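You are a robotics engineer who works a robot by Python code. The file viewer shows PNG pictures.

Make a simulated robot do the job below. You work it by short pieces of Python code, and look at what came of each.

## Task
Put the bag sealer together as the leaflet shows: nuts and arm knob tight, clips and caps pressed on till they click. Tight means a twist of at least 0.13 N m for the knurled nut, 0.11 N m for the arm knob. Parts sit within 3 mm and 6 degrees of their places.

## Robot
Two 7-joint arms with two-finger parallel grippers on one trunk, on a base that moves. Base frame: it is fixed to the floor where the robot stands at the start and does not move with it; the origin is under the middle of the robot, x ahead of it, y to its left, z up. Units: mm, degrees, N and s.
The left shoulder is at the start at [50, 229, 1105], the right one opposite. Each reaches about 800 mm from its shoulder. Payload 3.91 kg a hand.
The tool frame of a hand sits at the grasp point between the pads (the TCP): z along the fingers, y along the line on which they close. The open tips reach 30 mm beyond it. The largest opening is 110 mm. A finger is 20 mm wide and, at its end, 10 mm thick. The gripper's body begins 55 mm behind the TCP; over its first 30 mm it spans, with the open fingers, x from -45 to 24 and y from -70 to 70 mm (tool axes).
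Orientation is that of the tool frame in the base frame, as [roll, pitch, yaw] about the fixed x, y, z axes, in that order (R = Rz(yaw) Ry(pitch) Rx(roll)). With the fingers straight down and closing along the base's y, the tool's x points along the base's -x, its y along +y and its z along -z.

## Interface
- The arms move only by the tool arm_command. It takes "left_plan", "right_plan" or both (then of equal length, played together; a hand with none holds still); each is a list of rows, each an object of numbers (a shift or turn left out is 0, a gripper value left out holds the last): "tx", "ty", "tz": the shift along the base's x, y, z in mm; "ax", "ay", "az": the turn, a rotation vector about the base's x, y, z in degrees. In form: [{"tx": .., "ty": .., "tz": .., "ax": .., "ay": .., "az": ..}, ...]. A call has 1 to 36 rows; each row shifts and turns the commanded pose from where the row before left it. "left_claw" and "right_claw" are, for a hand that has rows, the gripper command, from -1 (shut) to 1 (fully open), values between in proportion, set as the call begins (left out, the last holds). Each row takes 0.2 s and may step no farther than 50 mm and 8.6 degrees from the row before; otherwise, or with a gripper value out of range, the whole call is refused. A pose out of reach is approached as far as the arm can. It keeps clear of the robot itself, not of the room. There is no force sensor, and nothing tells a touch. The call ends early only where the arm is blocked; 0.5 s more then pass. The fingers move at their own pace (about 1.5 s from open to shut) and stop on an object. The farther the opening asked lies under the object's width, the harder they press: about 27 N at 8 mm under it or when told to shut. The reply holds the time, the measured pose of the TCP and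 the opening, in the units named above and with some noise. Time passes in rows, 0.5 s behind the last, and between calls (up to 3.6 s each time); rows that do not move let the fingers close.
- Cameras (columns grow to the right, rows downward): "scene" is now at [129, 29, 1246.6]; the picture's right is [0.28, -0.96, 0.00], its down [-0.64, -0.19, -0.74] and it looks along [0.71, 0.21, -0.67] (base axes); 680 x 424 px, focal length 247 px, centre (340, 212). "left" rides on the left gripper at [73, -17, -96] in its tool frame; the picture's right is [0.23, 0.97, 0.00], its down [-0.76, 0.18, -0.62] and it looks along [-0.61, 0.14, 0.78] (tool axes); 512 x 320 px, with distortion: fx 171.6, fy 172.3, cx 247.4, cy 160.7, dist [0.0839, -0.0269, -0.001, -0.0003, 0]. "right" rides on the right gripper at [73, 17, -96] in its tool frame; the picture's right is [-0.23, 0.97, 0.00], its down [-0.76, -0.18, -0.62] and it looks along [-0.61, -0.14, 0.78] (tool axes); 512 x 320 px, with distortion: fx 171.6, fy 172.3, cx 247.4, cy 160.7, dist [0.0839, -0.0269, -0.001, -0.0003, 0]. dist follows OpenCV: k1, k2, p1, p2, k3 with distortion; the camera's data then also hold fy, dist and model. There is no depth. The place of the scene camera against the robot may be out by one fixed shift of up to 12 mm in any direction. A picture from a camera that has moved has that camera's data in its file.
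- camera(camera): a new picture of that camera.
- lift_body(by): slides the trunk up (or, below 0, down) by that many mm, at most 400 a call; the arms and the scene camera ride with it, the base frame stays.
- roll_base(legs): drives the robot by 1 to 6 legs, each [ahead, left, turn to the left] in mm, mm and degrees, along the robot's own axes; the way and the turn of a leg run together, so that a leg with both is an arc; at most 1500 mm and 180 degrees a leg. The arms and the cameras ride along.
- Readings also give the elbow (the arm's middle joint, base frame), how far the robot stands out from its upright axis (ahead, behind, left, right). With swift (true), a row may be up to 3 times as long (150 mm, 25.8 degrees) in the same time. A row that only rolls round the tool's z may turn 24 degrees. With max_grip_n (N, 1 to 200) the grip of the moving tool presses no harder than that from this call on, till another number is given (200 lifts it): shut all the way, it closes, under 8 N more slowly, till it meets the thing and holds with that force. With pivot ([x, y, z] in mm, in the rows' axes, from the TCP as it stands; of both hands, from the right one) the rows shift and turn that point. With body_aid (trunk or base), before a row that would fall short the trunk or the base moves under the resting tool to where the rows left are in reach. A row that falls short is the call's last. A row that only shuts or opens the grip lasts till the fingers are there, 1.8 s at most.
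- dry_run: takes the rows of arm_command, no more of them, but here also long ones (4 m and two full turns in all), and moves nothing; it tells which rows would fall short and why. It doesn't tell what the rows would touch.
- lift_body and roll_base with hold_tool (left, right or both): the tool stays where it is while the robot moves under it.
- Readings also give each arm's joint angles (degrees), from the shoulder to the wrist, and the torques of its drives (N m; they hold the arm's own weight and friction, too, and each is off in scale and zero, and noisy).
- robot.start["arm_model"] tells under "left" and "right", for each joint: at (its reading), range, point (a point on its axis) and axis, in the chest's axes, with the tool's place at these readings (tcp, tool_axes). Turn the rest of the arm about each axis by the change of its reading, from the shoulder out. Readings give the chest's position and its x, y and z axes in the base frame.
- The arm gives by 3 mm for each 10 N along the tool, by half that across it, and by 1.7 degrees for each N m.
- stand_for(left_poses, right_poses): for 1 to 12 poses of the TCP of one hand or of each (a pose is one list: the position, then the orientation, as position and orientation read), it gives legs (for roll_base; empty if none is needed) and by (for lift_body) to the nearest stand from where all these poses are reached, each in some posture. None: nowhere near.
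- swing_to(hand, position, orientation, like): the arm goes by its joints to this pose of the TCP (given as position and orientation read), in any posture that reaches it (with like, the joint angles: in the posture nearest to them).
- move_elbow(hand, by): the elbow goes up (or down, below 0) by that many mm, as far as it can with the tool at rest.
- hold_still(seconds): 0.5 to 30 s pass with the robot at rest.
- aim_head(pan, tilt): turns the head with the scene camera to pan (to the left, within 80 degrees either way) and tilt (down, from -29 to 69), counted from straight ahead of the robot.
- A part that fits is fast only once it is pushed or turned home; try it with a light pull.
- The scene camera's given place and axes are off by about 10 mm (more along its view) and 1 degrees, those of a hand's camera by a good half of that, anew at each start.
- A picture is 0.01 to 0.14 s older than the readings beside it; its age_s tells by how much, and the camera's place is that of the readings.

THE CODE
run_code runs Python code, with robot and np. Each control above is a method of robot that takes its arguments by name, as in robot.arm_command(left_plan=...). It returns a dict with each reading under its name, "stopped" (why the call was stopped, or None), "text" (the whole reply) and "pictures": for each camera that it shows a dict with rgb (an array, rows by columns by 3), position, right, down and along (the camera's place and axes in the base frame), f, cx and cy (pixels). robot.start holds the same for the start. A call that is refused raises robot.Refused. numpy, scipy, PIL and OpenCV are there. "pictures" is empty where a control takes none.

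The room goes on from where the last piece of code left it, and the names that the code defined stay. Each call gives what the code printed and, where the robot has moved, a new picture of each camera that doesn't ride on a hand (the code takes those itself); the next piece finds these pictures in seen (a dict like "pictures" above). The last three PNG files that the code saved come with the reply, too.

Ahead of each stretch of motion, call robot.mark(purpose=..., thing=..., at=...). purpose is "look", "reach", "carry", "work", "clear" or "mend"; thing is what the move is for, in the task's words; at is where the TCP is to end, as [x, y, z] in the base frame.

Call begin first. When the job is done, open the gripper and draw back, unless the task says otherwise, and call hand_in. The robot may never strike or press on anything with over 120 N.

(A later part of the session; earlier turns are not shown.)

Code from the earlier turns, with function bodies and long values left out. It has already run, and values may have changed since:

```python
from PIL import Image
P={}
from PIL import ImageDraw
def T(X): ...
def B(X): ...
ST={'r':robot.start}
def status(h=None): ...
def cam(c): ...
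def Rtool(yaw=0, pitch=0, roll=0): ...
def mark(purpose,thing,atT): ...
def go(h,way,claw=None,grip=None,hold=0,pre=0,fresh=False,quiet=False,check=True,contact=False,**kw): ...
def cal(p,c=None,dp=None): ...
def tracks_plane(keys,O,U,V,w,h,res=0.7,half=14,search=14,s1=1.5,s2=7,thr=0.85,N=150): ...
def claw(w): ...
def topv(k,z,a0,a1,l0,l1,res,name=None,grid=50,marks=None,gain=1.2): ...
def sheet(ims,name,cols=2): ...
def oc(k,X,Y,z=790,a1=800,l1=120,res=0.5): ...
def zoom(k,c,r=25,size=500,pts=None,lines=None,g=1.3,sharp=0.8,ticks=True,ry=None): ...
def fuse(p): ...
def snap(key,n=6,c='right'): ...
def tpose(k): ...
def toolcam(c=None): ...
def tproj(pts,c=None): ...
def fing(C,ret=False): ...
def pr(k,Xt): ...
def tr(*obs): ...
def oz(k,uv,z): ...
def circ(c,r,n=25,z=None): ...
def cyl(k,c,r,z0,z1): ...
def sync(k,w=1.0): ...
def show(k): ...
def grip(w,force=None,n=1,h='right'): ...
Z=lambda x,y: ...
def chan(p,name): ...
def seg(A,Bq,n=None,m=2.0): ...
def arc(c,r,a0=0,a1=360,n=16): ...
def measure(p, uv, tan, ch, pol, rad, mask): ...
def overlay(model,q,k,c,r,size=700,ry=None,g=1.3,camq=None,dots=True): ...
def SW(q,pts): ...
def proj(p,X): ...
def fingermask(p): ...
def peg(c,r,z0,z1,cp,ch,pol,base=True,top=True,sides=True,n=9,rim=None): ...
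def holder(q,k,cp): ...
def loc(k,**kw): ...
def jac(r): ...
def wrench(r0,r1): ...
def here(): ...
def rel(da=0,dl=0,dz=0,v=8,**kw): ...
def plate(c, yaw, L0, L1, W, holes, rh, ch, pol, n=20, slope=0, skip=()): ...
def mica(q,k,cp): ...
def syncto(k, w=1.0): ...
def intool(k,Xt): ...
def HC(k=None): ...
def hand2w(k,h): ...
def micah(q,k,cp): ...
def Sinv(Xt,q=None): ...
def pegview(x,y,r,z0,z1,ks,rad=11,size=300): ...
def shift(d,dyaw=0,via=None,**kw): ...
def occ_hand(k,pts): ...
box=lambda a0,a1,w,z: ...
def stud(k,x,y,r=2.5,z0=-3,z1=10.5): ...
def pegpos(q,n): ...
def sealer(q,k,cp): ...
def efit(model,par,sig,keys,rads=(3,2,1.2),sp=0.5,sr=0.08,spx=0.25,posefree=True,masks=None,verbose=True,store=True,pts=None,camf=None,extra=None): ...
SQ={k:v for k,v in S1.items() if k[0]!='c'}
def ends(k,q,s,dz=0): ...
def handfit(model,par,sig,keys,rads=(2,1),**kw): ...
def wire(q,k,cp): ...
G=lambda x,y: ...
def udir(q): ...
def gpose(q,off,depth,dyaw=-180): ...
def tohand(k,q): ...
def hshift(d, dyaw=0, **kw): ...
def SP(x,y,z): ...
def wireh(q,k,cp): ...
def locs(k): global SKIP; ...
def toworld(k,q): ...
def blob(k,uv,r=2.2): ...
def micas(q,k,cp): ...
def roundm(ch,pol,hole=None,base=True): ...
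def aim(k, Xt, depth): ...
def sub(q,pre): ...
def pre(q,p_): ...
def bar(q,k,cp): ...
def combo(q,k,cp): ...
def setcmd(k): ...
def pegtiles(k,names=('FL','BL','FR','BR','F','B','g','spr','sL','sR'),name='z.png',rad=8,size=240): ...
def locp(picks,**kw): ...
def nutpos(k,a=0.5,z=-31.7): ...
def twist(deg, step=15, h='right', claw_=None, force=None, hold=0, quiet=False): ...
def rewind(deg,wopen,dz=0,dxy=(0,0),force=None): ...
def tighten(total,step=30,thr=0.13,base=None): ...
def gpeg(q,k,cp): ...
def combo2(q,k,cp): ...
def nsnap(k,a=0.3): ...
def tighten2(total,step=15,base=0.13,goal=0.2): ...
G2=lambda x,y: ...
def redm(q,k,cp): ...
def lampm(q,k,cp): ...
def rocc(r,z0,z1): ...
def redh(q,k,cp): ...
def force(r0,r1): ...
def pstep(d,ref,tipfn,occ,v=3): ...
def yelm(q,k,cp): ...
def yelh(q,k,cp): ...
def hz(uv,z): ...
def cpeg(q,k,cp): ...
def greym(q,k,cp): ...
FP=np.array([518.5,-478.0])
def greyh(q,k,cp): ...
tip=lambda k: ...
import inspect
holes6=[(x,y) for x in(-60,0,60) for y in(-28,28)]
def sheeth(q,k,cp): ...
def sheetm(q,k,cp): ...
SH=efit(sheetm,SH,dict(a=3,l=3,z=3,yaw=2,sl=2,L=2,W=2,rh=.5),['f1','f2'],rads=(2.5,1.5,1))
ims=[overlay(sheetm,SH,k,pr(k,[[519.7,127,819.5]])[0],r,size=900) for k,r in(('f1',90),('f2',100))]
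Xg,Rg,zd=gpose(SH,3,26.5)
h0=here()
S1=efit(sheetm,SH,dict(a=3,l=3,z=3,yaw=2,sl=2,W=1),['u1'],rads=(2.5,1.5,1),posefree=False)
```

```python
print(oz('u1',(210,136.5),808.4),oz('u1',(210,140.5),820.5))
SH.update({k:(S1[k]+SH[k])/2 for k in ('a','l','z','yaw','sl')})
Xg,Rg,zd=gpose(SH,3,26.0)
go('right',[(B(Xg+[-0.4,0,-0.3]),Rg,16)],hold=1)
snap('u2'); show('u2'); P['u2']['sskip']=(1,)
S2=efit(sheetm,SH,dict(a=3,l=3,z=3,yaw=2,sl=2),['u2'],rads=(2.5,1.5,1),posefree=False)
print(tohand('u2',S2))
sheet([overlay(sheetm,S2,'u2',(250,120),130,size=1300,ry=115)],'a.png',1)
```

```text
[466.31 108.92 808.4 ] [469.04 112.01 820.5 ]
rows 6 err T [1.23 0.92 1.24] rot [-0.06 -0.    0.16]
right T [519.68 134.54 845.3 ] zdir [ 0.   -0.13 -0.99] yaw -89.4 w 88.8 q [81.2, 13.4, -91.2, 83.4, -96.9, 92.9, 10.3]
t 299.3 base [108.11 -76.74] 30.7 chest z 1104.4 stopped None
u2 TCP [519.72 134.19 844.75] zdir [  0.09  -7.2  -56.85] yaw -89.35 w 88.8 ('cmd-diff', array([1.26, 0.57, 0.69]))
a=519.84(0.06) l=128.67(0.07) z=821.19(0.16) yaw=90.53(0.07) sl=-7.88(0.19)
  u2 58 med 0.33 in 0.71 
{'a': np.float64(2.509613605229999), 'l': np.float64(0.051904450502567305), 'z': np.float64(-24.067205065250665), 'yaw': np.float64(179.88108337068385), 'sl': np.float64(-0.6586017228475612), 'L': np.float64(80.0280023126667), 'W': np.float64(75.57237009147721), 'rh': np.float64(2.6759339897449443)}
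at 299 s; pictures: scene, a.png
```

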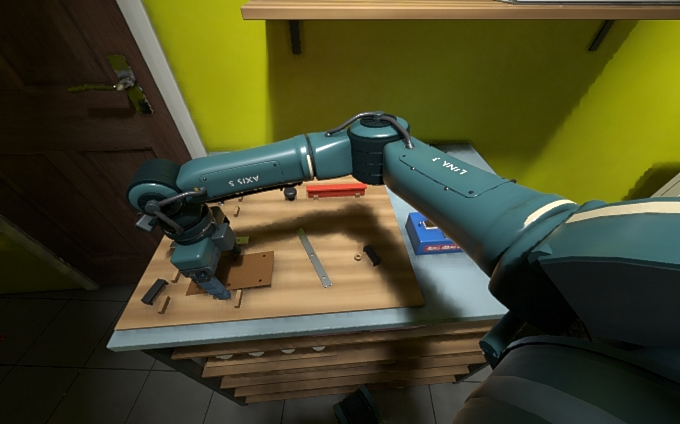

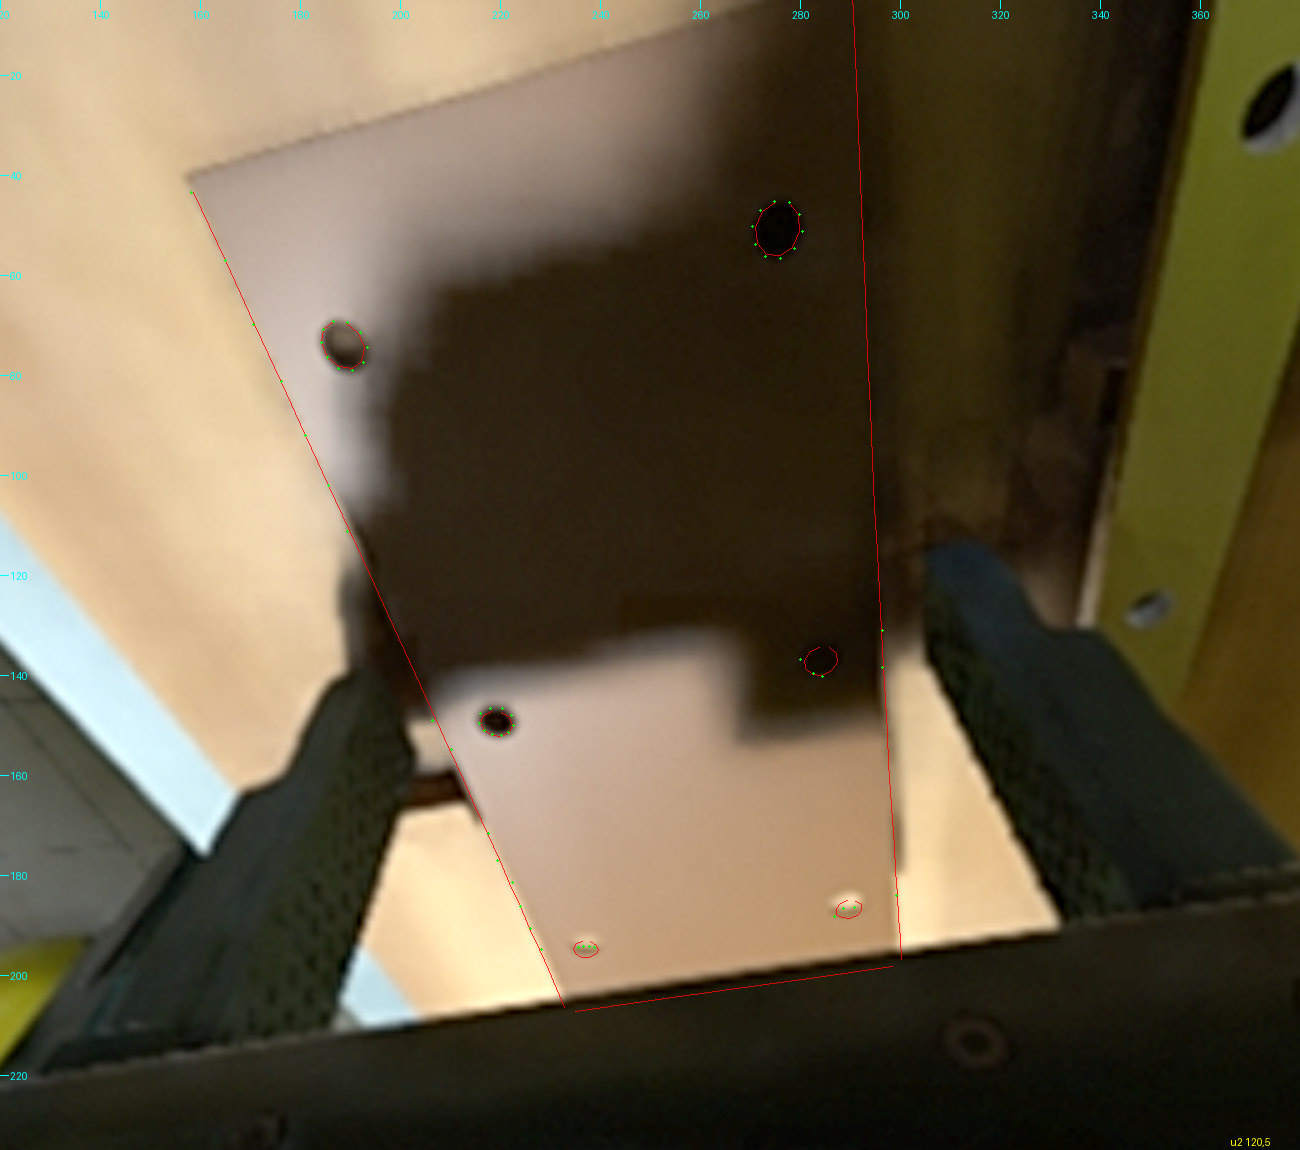

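```python
grip(60,16)
snap('u3'); show('u3'); P['u3']['sskip']=(1,)
def sheetm(q,k,cp):
    ch,pol=P[k].get('sch',('yel',-1)); pl=lambda holes,ch,pol,skip:plate([q['a'],q['l'],q['z']],q['yaw'],-q['L'],q['L'],q['W'],holes,q['rh'],ch,pol,n=24,slope=q['sl'],skip=skip)
    E=pl([],ch,pol,P[k].get('sskip',()))
    E+=pl(P[k].get('holes',holes6),'lum',1,(0,1,2,3))
    E+=pl(P[k].get('lholes',[]),'lum',-1,(0,1,2,3))
    return E
P['u3']['holes']=[h for h in holes6 if h[0]>=0]; P['u3']['lholes']=[h for h in holes6 if h[0]<0]
SHH=handfit(sheetm,tohand('u3',SH),dict(a=3,l=3,z=3,yaw=2,sl=2,rh=.3),['u3'],rads=(2.5,1.5,1))
sheet([overlay(sheetm,SHH,'u3',(250,120),130,size=1300,ry=115,camq=HC(),g=1.8)],'a.png',1)
```

```text
w 75.7 t 300.4 tq [16.44, -1.0, 8.52, -0.45, 0.04, 0.18, 0.11] None
u3 TCP [519.64 134.33 844.65] zdir [  0.1   -7.2  -56.85] yaw -89.34 w 75.7 ('cmd-diff', array([1.18, 0.72, 0.59]))
a=2.73(0.05) l=-0.09(0.05) z=-25.00(0.11) yaw=179.80(0.05) sl=0.16(0.11) rh=2.90(0.03)
  u3 64 med 0.16 in 0.89
at 300 s; pictures: scene, a.png
```

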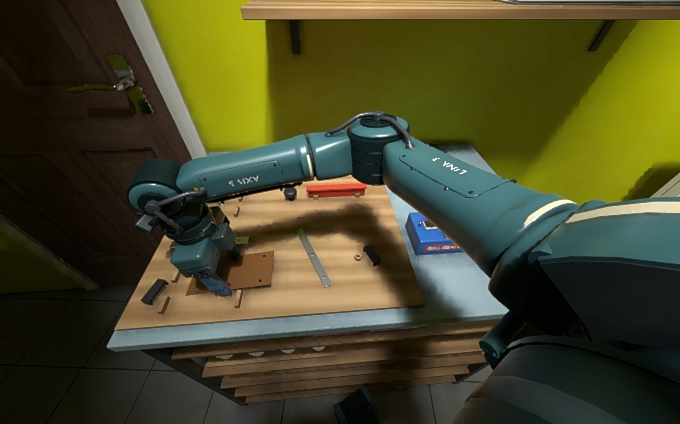

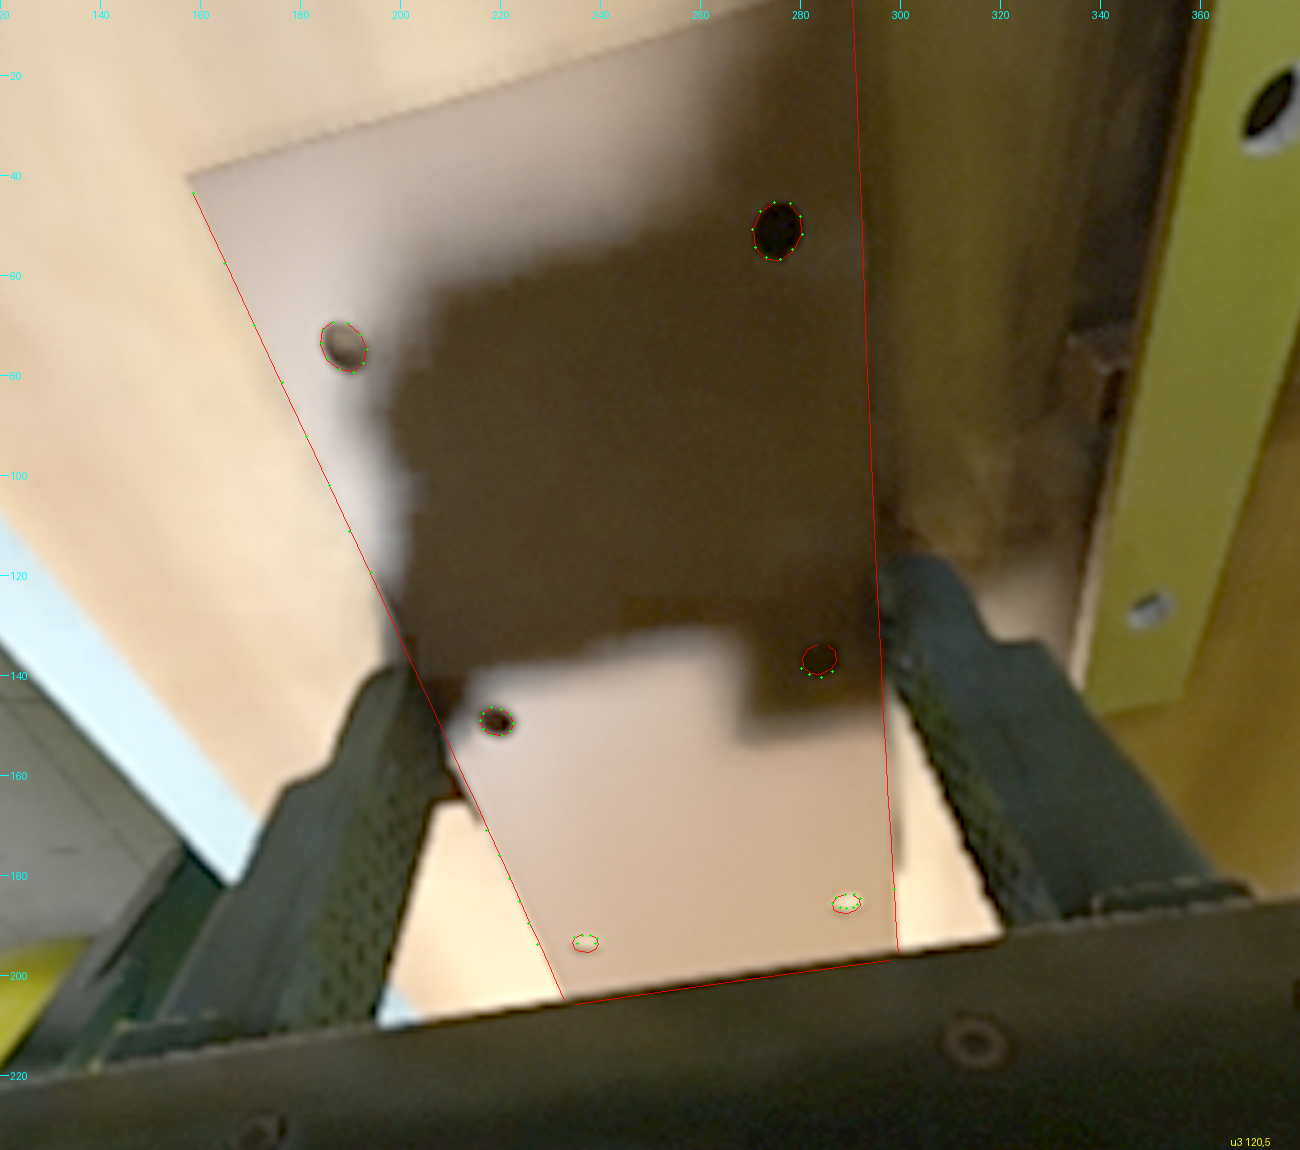

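```python
Xs=SP(0.0,2.7,24+25); print(Xs)
mark('carry','brown sheet',SP(0,2.7,30))
h0=here(); Rs_=Rtool(SQ['yaw']+90-179.8)
go('right',[(B(h0-40*zd),None,18),(B([535,40,935]),Rs_,40),(B(Xs+[0,25,22]),Rs_,42),(B(Xs),Rs_,14)],hold=1,blend=25)
snap('u4'); show('u4')
P['u4']['sskip']=(1,); P['u4']['sch']=('blue',-1); P['u4']['holes']=[]; 
sheet([overlay(sheetm,SHH,'u4',(250,120),160,size=1600,ry=115,camq=HC(),g=1.8,dots=False)],'a.png',1)
```

```text
[ 586.69 -380.53  904.29]
rows 20 err T [ 1.22 -0.36 -0.49] rot [ 0.   -0.2   0.29]
right T [ 587.91 -380.89  903.8 ] zdir [ 0.  0. -1.] yaw -88.9 w 75.6 q [80.9, 111.3, -85.4, 119.1, -89.2, 84.9, -52.7]
t 304.6 base [108.11 -76.74] 30.7 chest z 1103.0 stopped None
u4 TCP [ 587.49 -381.05  903.4 ] zdir [  0.21   0.04 -57.3 ] yaw -88.92 w 75.6 ('cmd-diff', array([ 0.81, -0.52, -0.89]))
at 305 s; pictures: scene, a.png
```

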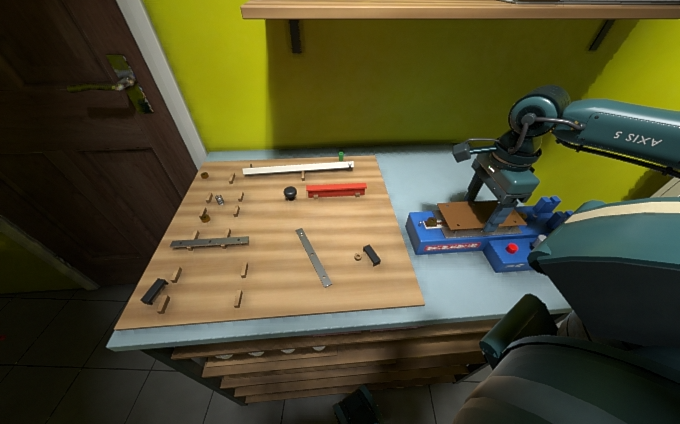

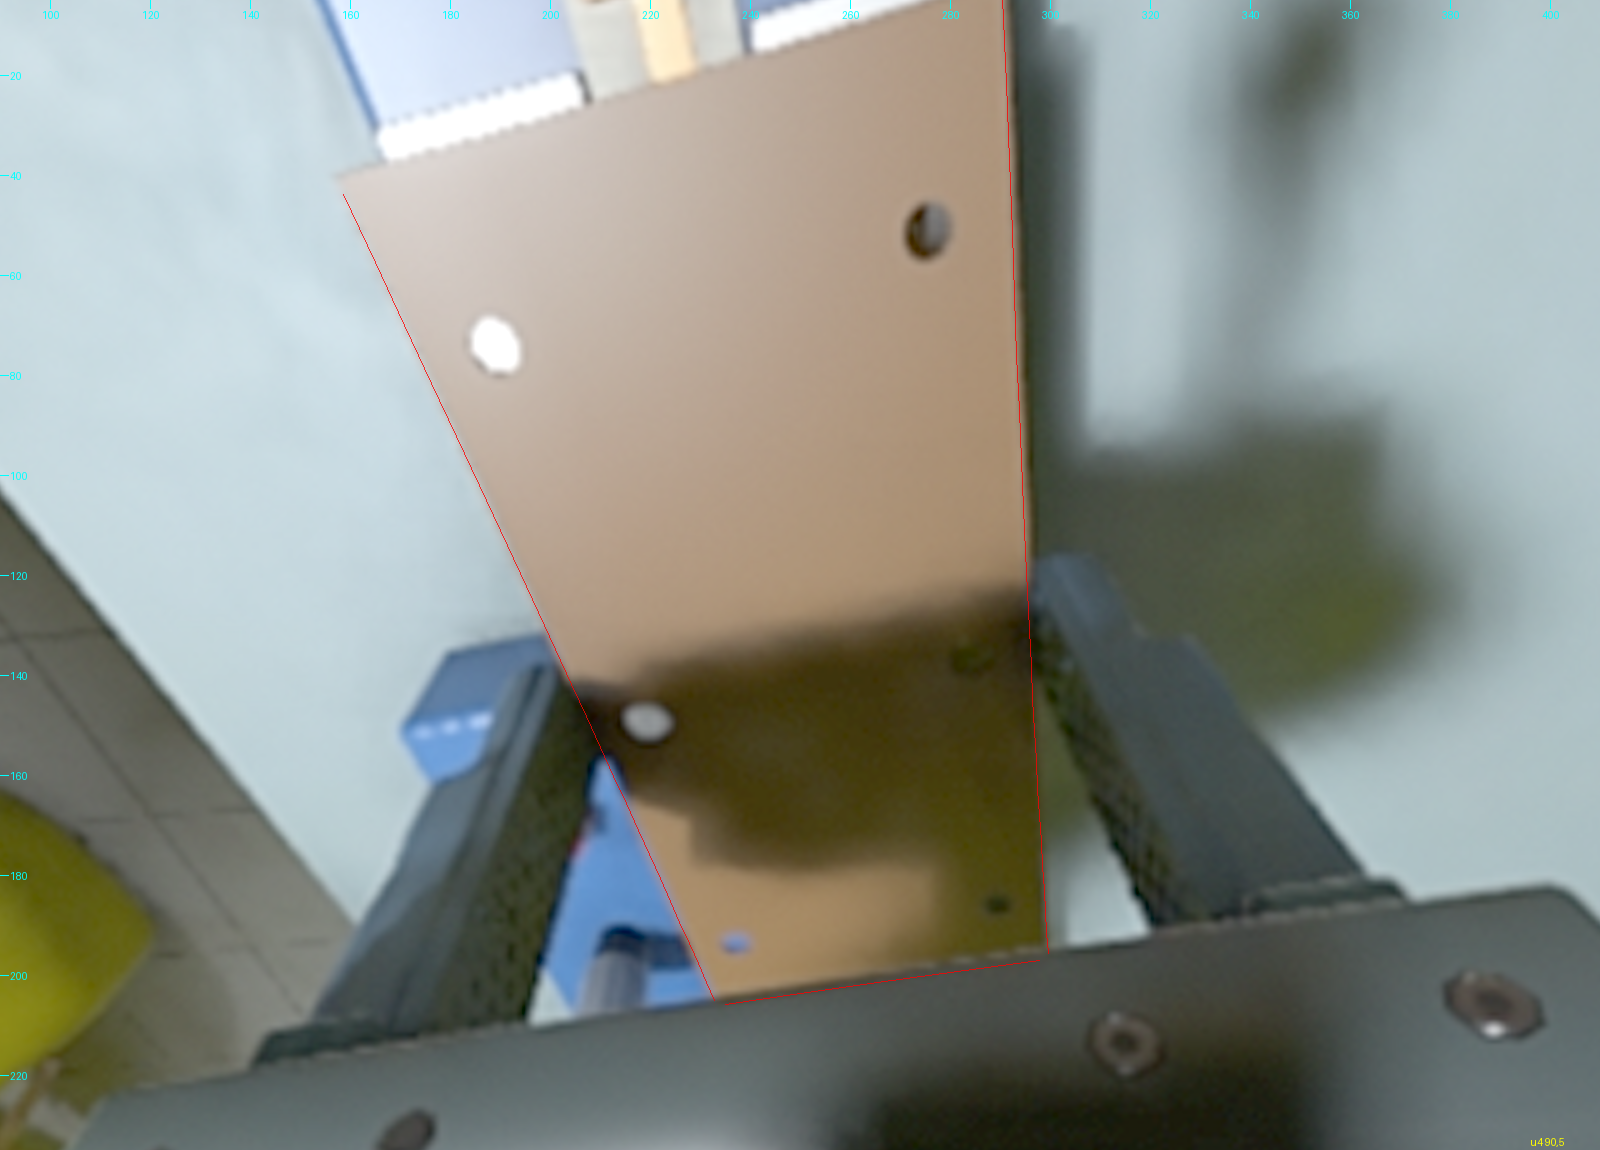

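```python
def shocc(q,m=1.5):
    u=udir(q); v=np.array([-u[1],u[0],0]); c=np.array([q['a'],q['l'],q['z']]); pts=[]
    for s in np.linspace(-1,1,9):
        for t in(-1,1): pts.append(c+s*(q['L']+m)*u+t*(q['W']/2+m)*v)
    return [proj(HC(),B(np.array(pts)))]
P['u4']['occ']=shocc(SHH)
loc('u4',sp=1.0)
def shpos(k,q=None):
    q=q or SHH; w=toworld(k,q); c=Sinv([w['a'],w['l'],w['z']]); return c,round((w['yaw']-90-SQ['yaw']+90)%180-90,2),round(w['sl'],2)
print(shpos('u4'))
sheet([overlay(sealer,SQ,'u4',(230,25),80,size=1600,ry=28,g=1.2),overlay(sealer,SQ,'u4',(230,165),80,size=1600,ry=45,g=1.4)],'a.png',1)
```

```text
u4 14 med 0.13 in 1.00 [ 0.11  0.2   1.47 -0.04  0.01 -0.07]
u4 TCP [ 587.55 -380.94  904.91] zdir [  0.19   0.01 -57.3 ] yaw -88.98 w 75.6 ('cmd-diff', array([ 0.86, -0.41,  0.62]))
(array([ 0.87, -0.45, 24.63]), np.float64(0.2), np.float64(0.17))
at 305 s; pictures: a.png
```

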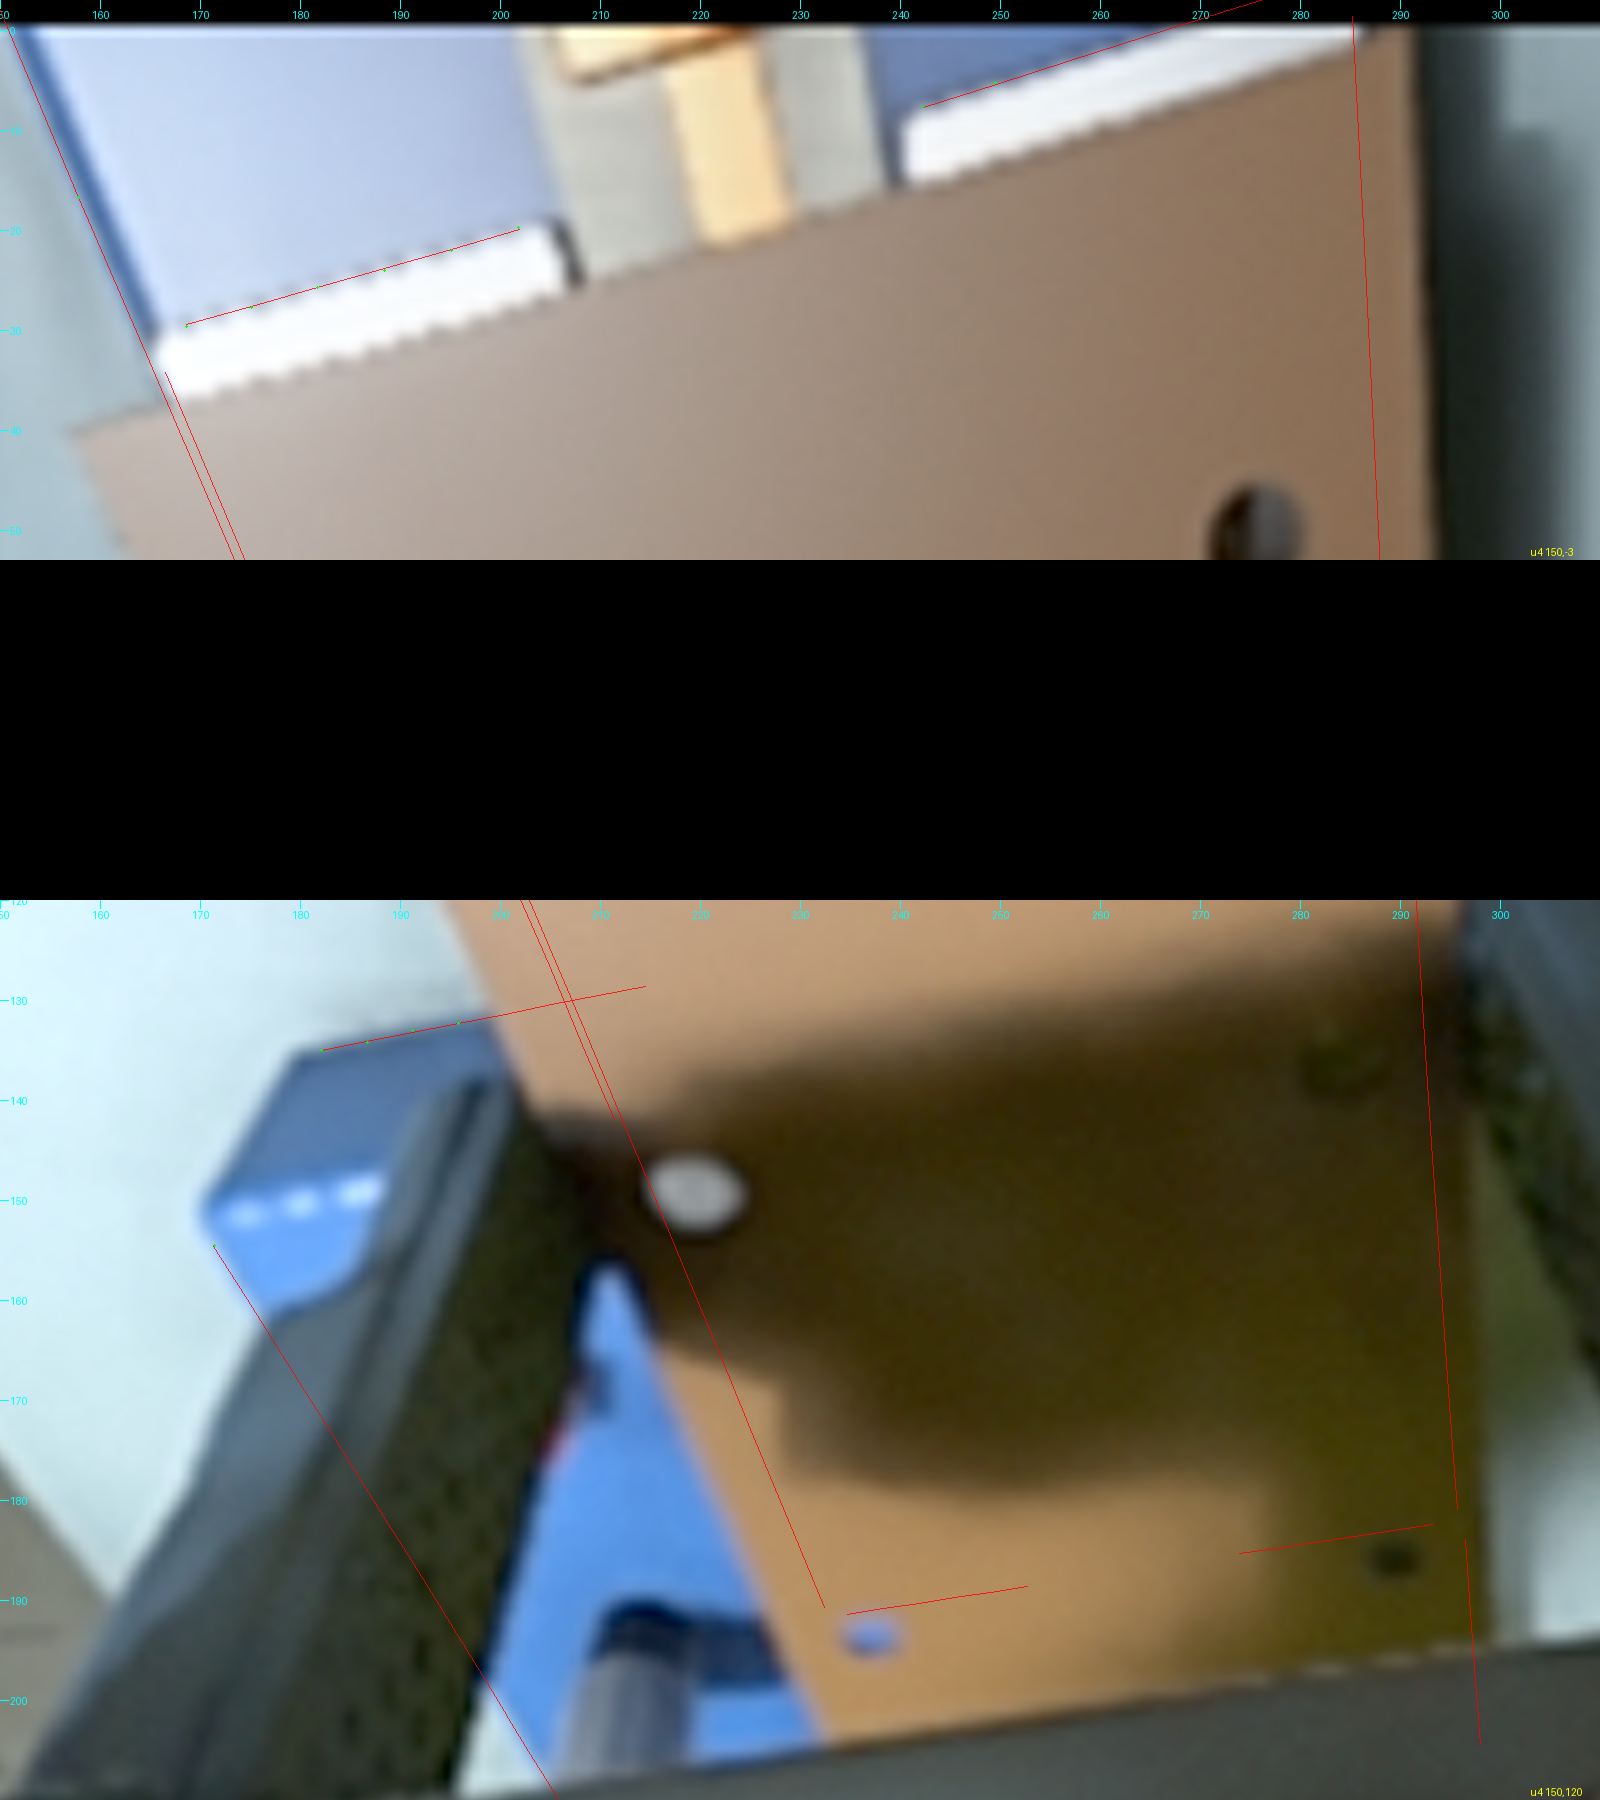

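```python
FPs=Sinv([FP[0],FP[1],853.5]); print(FPs)
def sealer2(q,k,cp):
    E=sealer(q,k,cp); sg=lambda A,Bq,n=8,m=.5:seg(SW(q,A),SW(q,Bq),n,m)
    ww=q.get('ww',2.9)
    E+= [(sg([ww,80.5,.5],[ww,89,.5],5),'yel',1),(sg([-ww,89,.5],[-ww,80.5,.5],5),'yel',1)]
    E+= [(sg([q['wf'],105,q['zt']],[q['wf'],82,q['zt']],8),'blue',1)] if cp[0]-q['a']<q['wf']-5 else [(sg([q['wft'],100,-4],[q['wft'],84,-4],8),'blue',1)]
    E+= [(sg([q['xc'],q['yc']-3,q['zc']],[q['xc'],q['yc']-18,q['zc']],6),'blue',1),(sg([q['xc'],-75,q['zc']],[q['xc'],-105,q['zc']],6),'blue',1)]
    E+= [(sg([-60,q['yc'],q['zt']],[q['xc']+2,q['yc'],q['zt']],8),'blue',1)]
    E+= [(sg([q['xBi'],82,0],[q['xBi'],78,0],3),'lum',1)]
    return E
SQ2=dict(SQ,ww=2.9)
q=efit(sealer2,SQ2,dict(ww=.5),['u4'],rads=(2,1.2,1),sp=1.0); show('u4'); print(shpos('u4'))
sheet([overlay(sealer2,q,'u4',(230,25),80,size=1600,ry=28,g=1.2),overlay(sealer2,q,'u4',(230,165),80,size=1600,ry=45,g=1.4)],'a.png',1)
print([pr('u4',[SP(x,y,z)])[0] for x,y,z in((-28,0,16),(28,0,16),(-27.9,59.8,9),(27.9,59.8,9))])
```

```text
[-69.23 -94.03  -1.79]
ww=2.09(0.14)
  u4 29 med 0.12 in 1.00 [ 0.17  0.28  1.54 -0.06  0.   -0.08]
u4 TCP [ 587.61 -380.93  905.02] zdir [  0.19  -0.01 -57.3 ] yaw -88.99 w 75.6 ('cmd-diff', array([ 0.92, -0.39,  0.73]))
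(array([ 0.93, -0.45, 24.73]), np.float64(0.19), np.float64(0.15))
[array([219.36, 143.66]), array([281.05, 131.51]), array([193.27,  68.53]), array([271.2 ,  47.85])]
at 305 s; pictures: a.png
```

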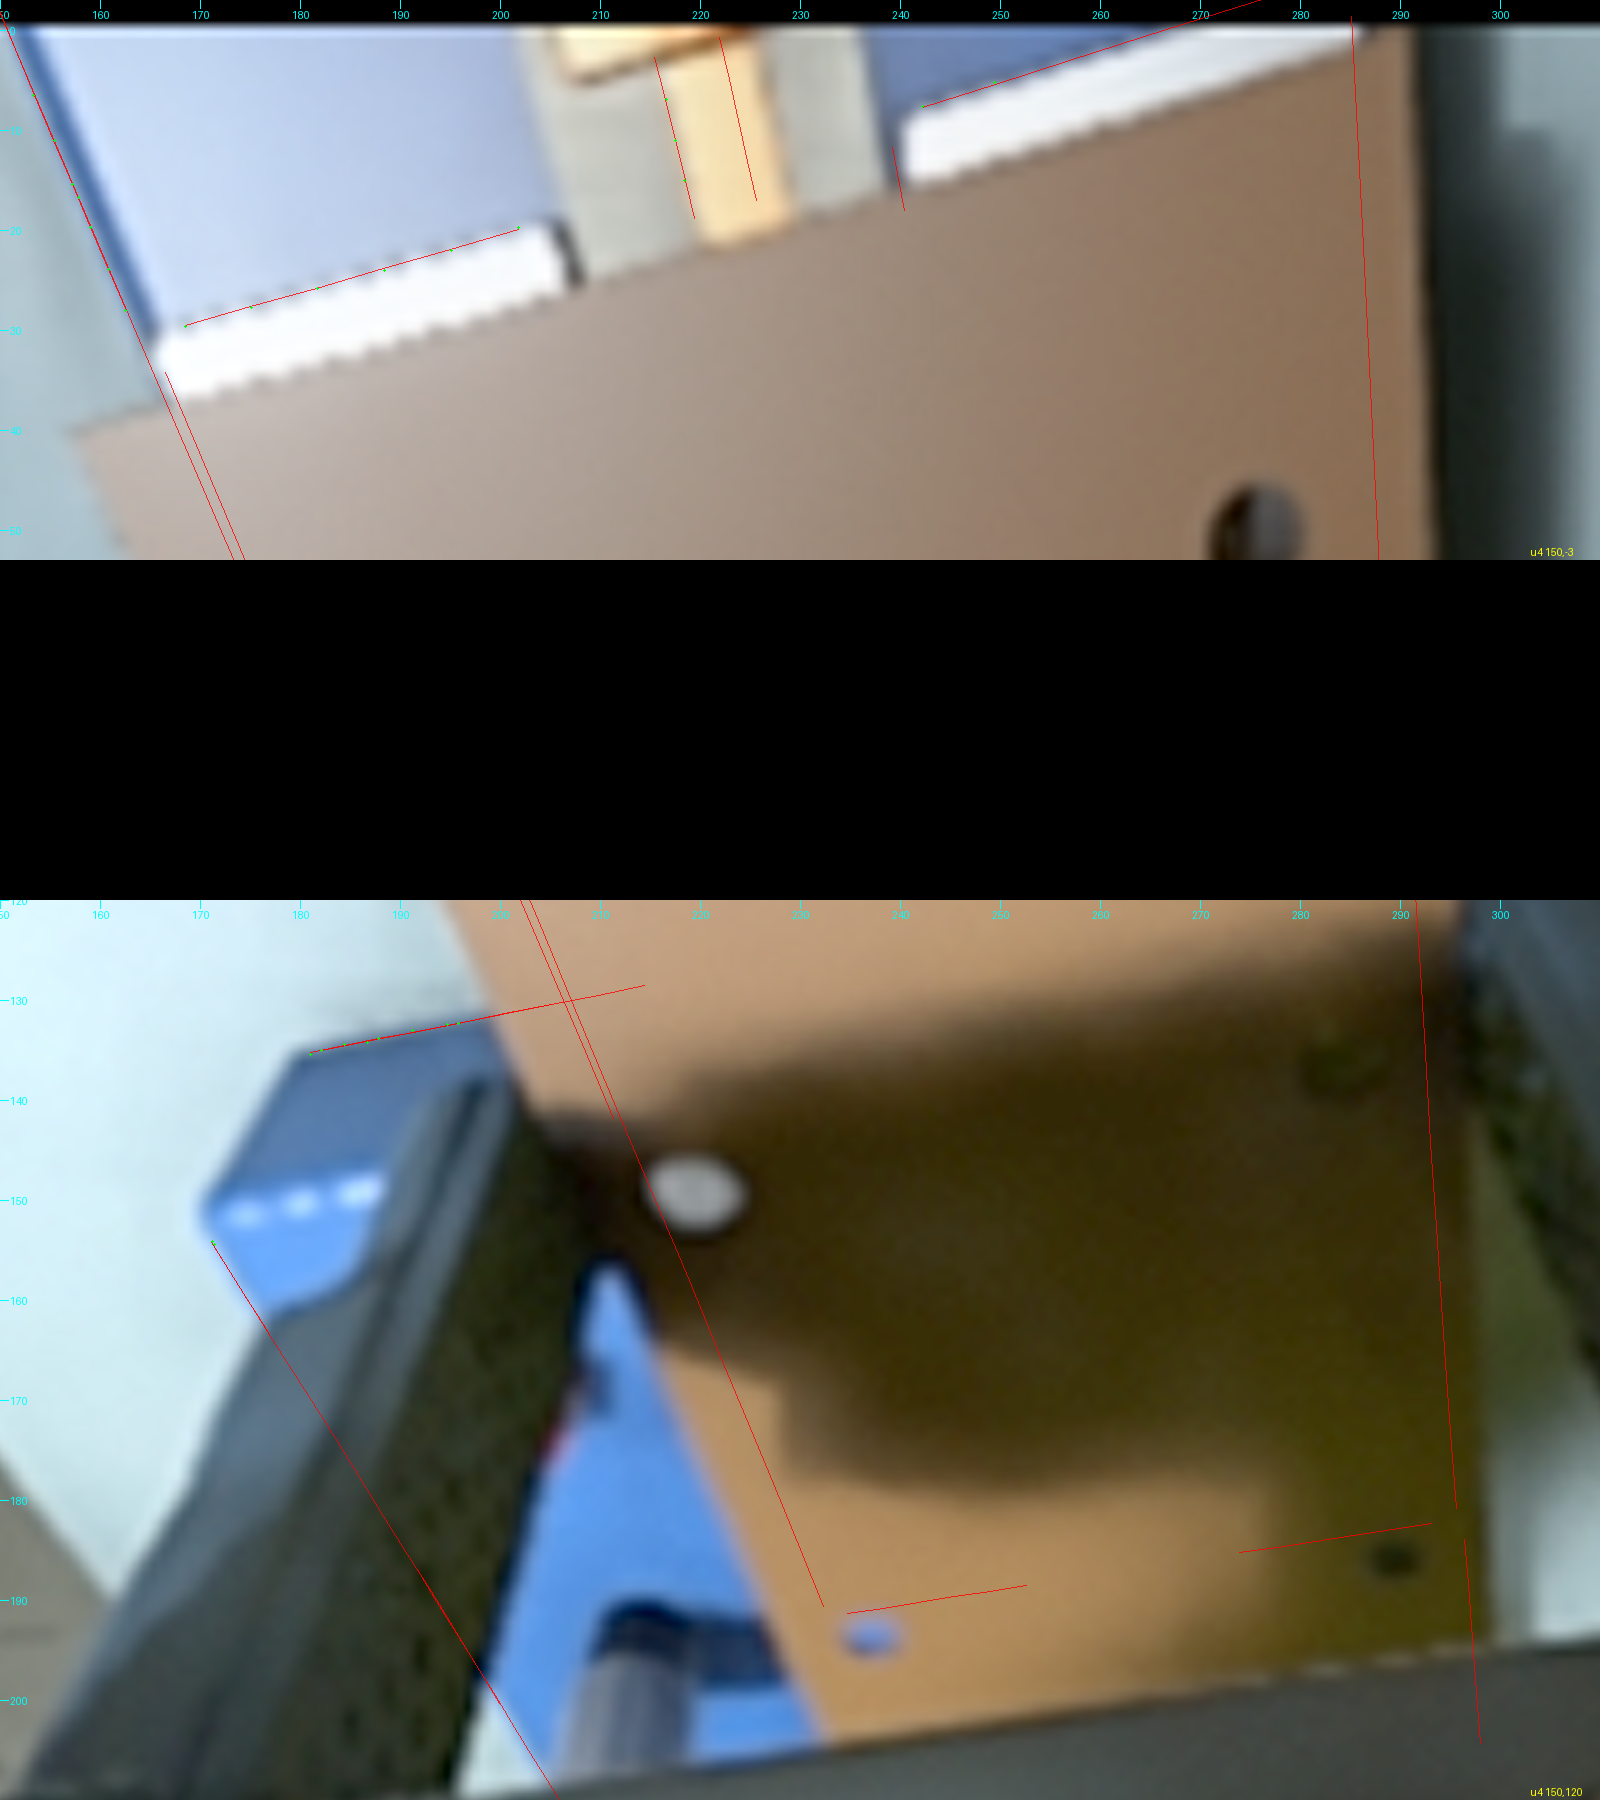

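```python
from scipy.ndimage import map_coordinates
def prof(k,y,z,x0=-50,x1=50,ch='lum',dy=0.8):
    xs=np.arange(x0,x1,0.1); o=0
    for d in(-dy,0,dy):
        uv=pr(k,np.array([SP(x,y+d,z) for x in xs])); o=o+map_coordinates(chan(P[k],ch),[uv[:,1],uv[:,0]],order=3,mode='nearest')/3
    return xs,o
def plot(curves,name,W=1600,Hh=500,vl=()):
    im=Image.new('RGB',(W,Hh),'white'); d=ImageDraw.Draw(im); x0=min(c[0][0] for c in curves); x1=max(c[0][-1] for c in curves)
    lo=min(c[1].min() for c in curves); hi=max(c[1].max() for c in curves); X=lambda x:(x-x0)/(x1-x0)*(W-1); Y=lambda y:Hh-20-(y-lo)/(hi-lo)*(Hh-30)
    for x in np.arange(np.ceil(x0/5)*5,x1,5): d.line([(X(x),0),(X(x),Hh)],fill=(220,220,220)); d.text((X(x),Hh-14),'%g'%x,fill=0)
    for x in vl: d.line([(X(x),0),(X(x),Hh)],fill=(255,0,255))
    for c,col in zip(curves,['black','red','blue','green','orange','purple']): d.line([(X(a),Y(b)) for a,b in zip(*c)],fill=col,width=2)
    if name: im.save(name)
    return im
vl=[SQ['xFo'],SQ['xFi'],SQ['xBi'],SQ['xBo'],0,SQ['wft']]
a=plot([prof('u4',80.5,0),prof('u4',80.5,0,ch='yel'),prof('u4',87,0),prof('u4',87,0,ch='yel')],None,vl=vl)
for k in ['t1','t2','q1','k7','k8','n1','p6']:
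    print(k,pr(k,[SP(0,70,0)]),pr(k,[SP(0,0,0)]),T(cal(P[k])['position']))
b=plot([prof('k8',70,0),prof('k8',70,0,ch='yel')],None,vl=vl)
sheet([a,b],'a.png',1)
```

```text
t1 [[ 347.73 -250.76]] [[333.82 -39.73]] [ 528.54 -400.95 1024.29]
t2 [[ 365.88 -291.36]] [[343.83 -46.21]] [ 526.53 -401.61 1014.18]
q1 [[ 423.12 -791.65]] [[ 348.11 -174.39]] [ 526.13 -455.04 1021.84]
k7 [[231.46 152.58]] [[198.38 191.38]] [ 537.68 -225.48  992.43]
k8 [[278.51 148.79]] [[336.33 173.65]] [ 653.19 -244.81  986.68]
n1 [[428.82 -19.31]] [[346.18 103.56]] [ 494.7  -355.68  993.86]
p6 [[465.54 -17.65]] [[363.65 116.58]] [ 490.77 -355.35  973.07]
at 305 s; pictures: a.png
```

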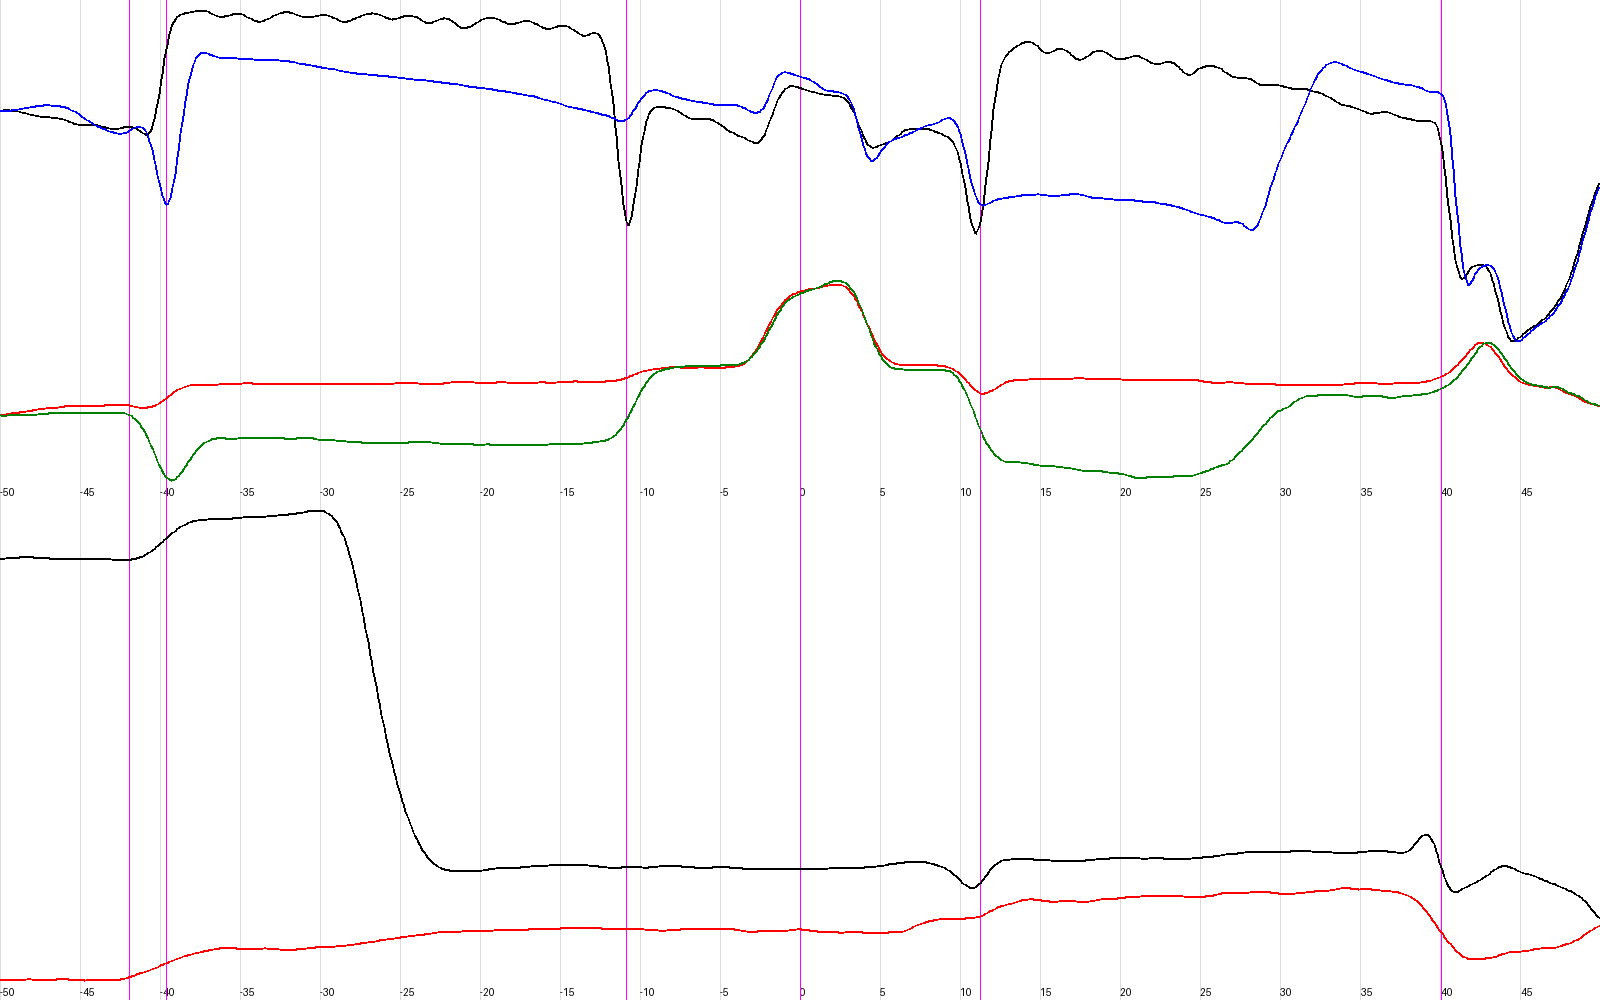

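```python
def sealer2(q,k,cp):
    E=sealer(q,k,cp); sg=lambda A,Bq,n=8,m=.5:seg(SW(q,A),SW(q,Bq),n,m)
    E+= [(sg([q['wf'],105,q['zt']],[q['wf'],82,q['zt']],8),'blue',1)] if cp[0]-q['a']<q['wf']-5 else [(sg([q['wft'],100,-4],[q['wft'],84,-4],8),'blue',1)]
    E+= [(sg([q['xc'],q['yc']-3,q['zc']],[q['xc'],q['yc']-18,q['zc']],6),'blue',1),(sg([q['xc'],-75,q['zc']],[q['xc'],-105,q['zc']],6),'blue',1)]
    E+= [(sg([-60,q['yc'],q['zt']],[q['xc']+2,q['yc'],q['zt']],8),'blue',1)]
    return E
def shsnap(k):
    snap(k); P[k]['occ']=shocc(SHH,1.0); efit(sealer2,SQ,{},[k],rads=(2.5,1.2,1),sp=1.0); show(k); print(shpos(k))
    ims=[zoom(k,proj(HC(),B(np.array([[SHH['a']-x,SHH['l']+y,SHH['z']]])))[0],12,400,g=1.8,lines=[pr(k,circ(SP(y,x,zt),r))]) for x,zt,r in((60,9,2),(0,16,2.5),(-60,9,2)) for y in(-28,28)]
    sheet(ims+[zoom(k,(230,25),70,400),zoom(k,(230,165),70,400)],'a.png',4)
shift([-0.85,0.45,-6.5],dyaw=-0.19,v=3,hold=1)
shsnap('u5')
```

```text
rows 5 err T [ 0.44  0.21 -1.19] rot [-0.1  -0.2   0.48]
right T [ 586.28 -379.87  896.6 ] zdir [ 0. -0. -1.] yaw -88.9 w 75.6 q [80.4, 111.3, -86.3, 119.3, -89.7, 83.6, -52.4]
t 305.7 base [108.11 -76.74] 30.7 chest z 1103.0 stopped None
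  u5 20 med 0.07 in 1.00 [ 0.2  -0.11  0.76 -0.02 -0.   -0.02]
u5 TCP [ 586.38 -379.94  897.77] zdir [  0.2   -0.09 -57.3 ] yaw -88.94 w 75.6 ('cmd-diff', array([ 0.54,  0.15, -0.02]))
(array([-0.28,  0.52, 17.49]), np.float64(0.24), np.float64(0.07))
at 306 s; pictures: scene, a.png
```

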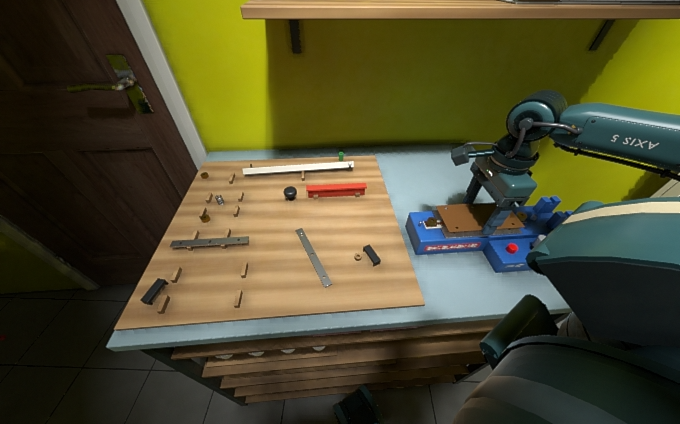

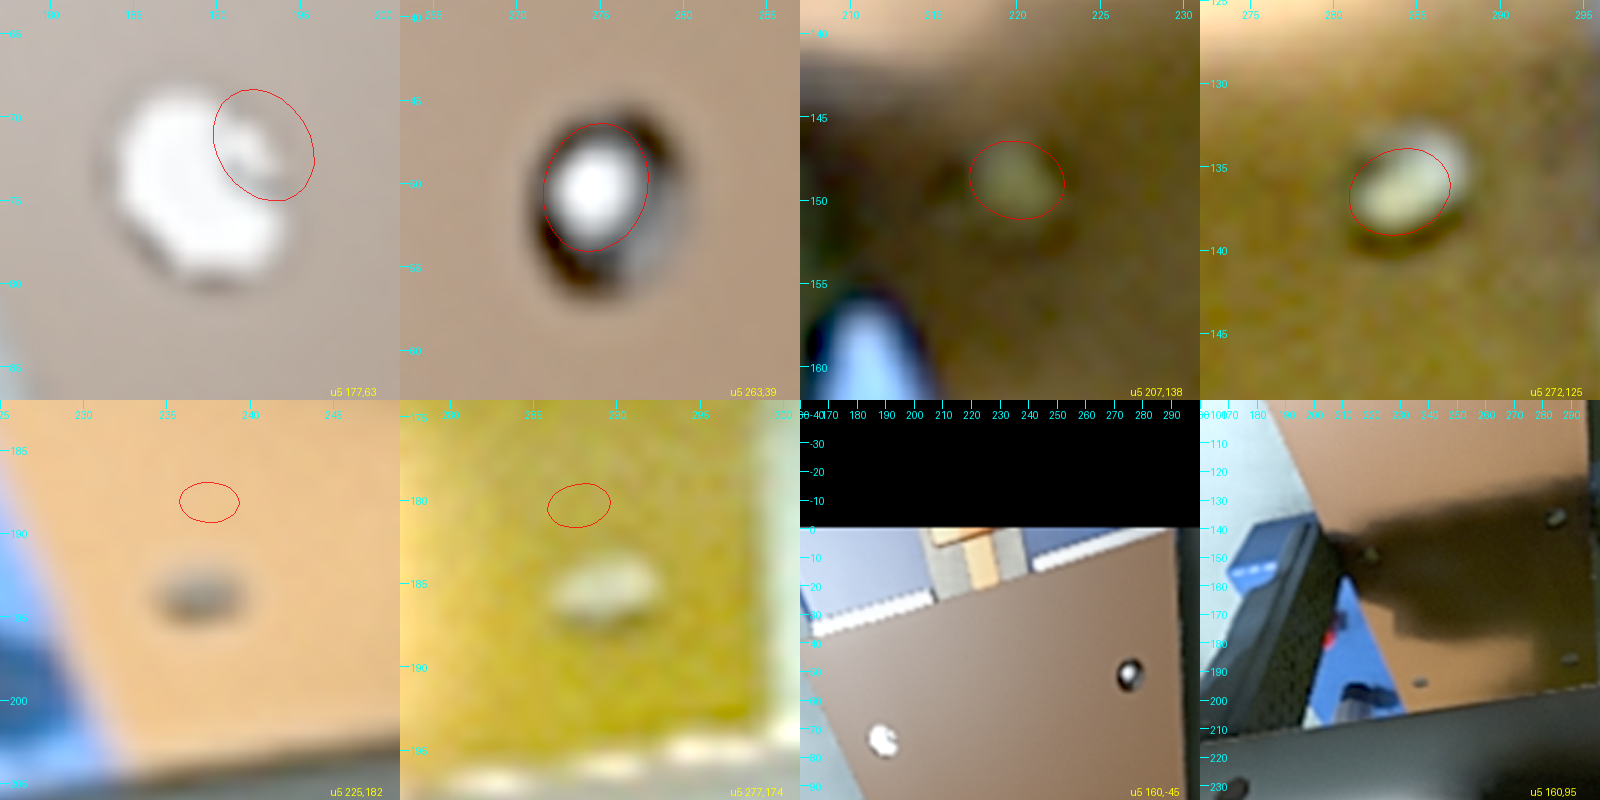

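```python
r0=ST['r']
shift([0.1,-0.35,-5.5],dyaw=-0.15,via=[0.1,-0.35,-0.8],v=2,blend=0.5,contact=True,quiet=True)
F_=force(r0,ST['r']); print(F_)
if abs(F_[2])<4:
    shift([0,0,-6.3],v=2.5,contact=True); print(force(r0,ST['r']))
shsnap('u6')
```

```text
[-0.   -0.13  0.12]
rows 5 err T [ 0.27 -1.15 -0.09] rot [ 0.   -0.2   0.13]
right T [ 586.2  -381.58  885.9 ] zdir [ 0.  0. -1.] yaw -89.4 w 75.6 q [79.4, 111.0, -87.9, 119.1, -90.6, 81.2, -51.9]
t 308.0 base [108.11 -76.74] 30.7 chest z 1102.9 stopped None
[-0.06  0.22 -0.3 ]
  u6 20 med 0.06 in 1.00 [ 0.17  0.98  0.55 -0.   -0.   -0.05]
u6 TCP [ 586.66 -380.63  886.28] zdir [  0.22   0.01 -57.3 ] yaw -89.45 w 75.6 ('cmd-diff', array([ 0.73, -0.2 ,  0.3 ]))
(array([-0.02, -0.13,  6.  ]), np.float64(-0.27), np.float64(0.17))
at 308 s; pictures: scene, a.png
```

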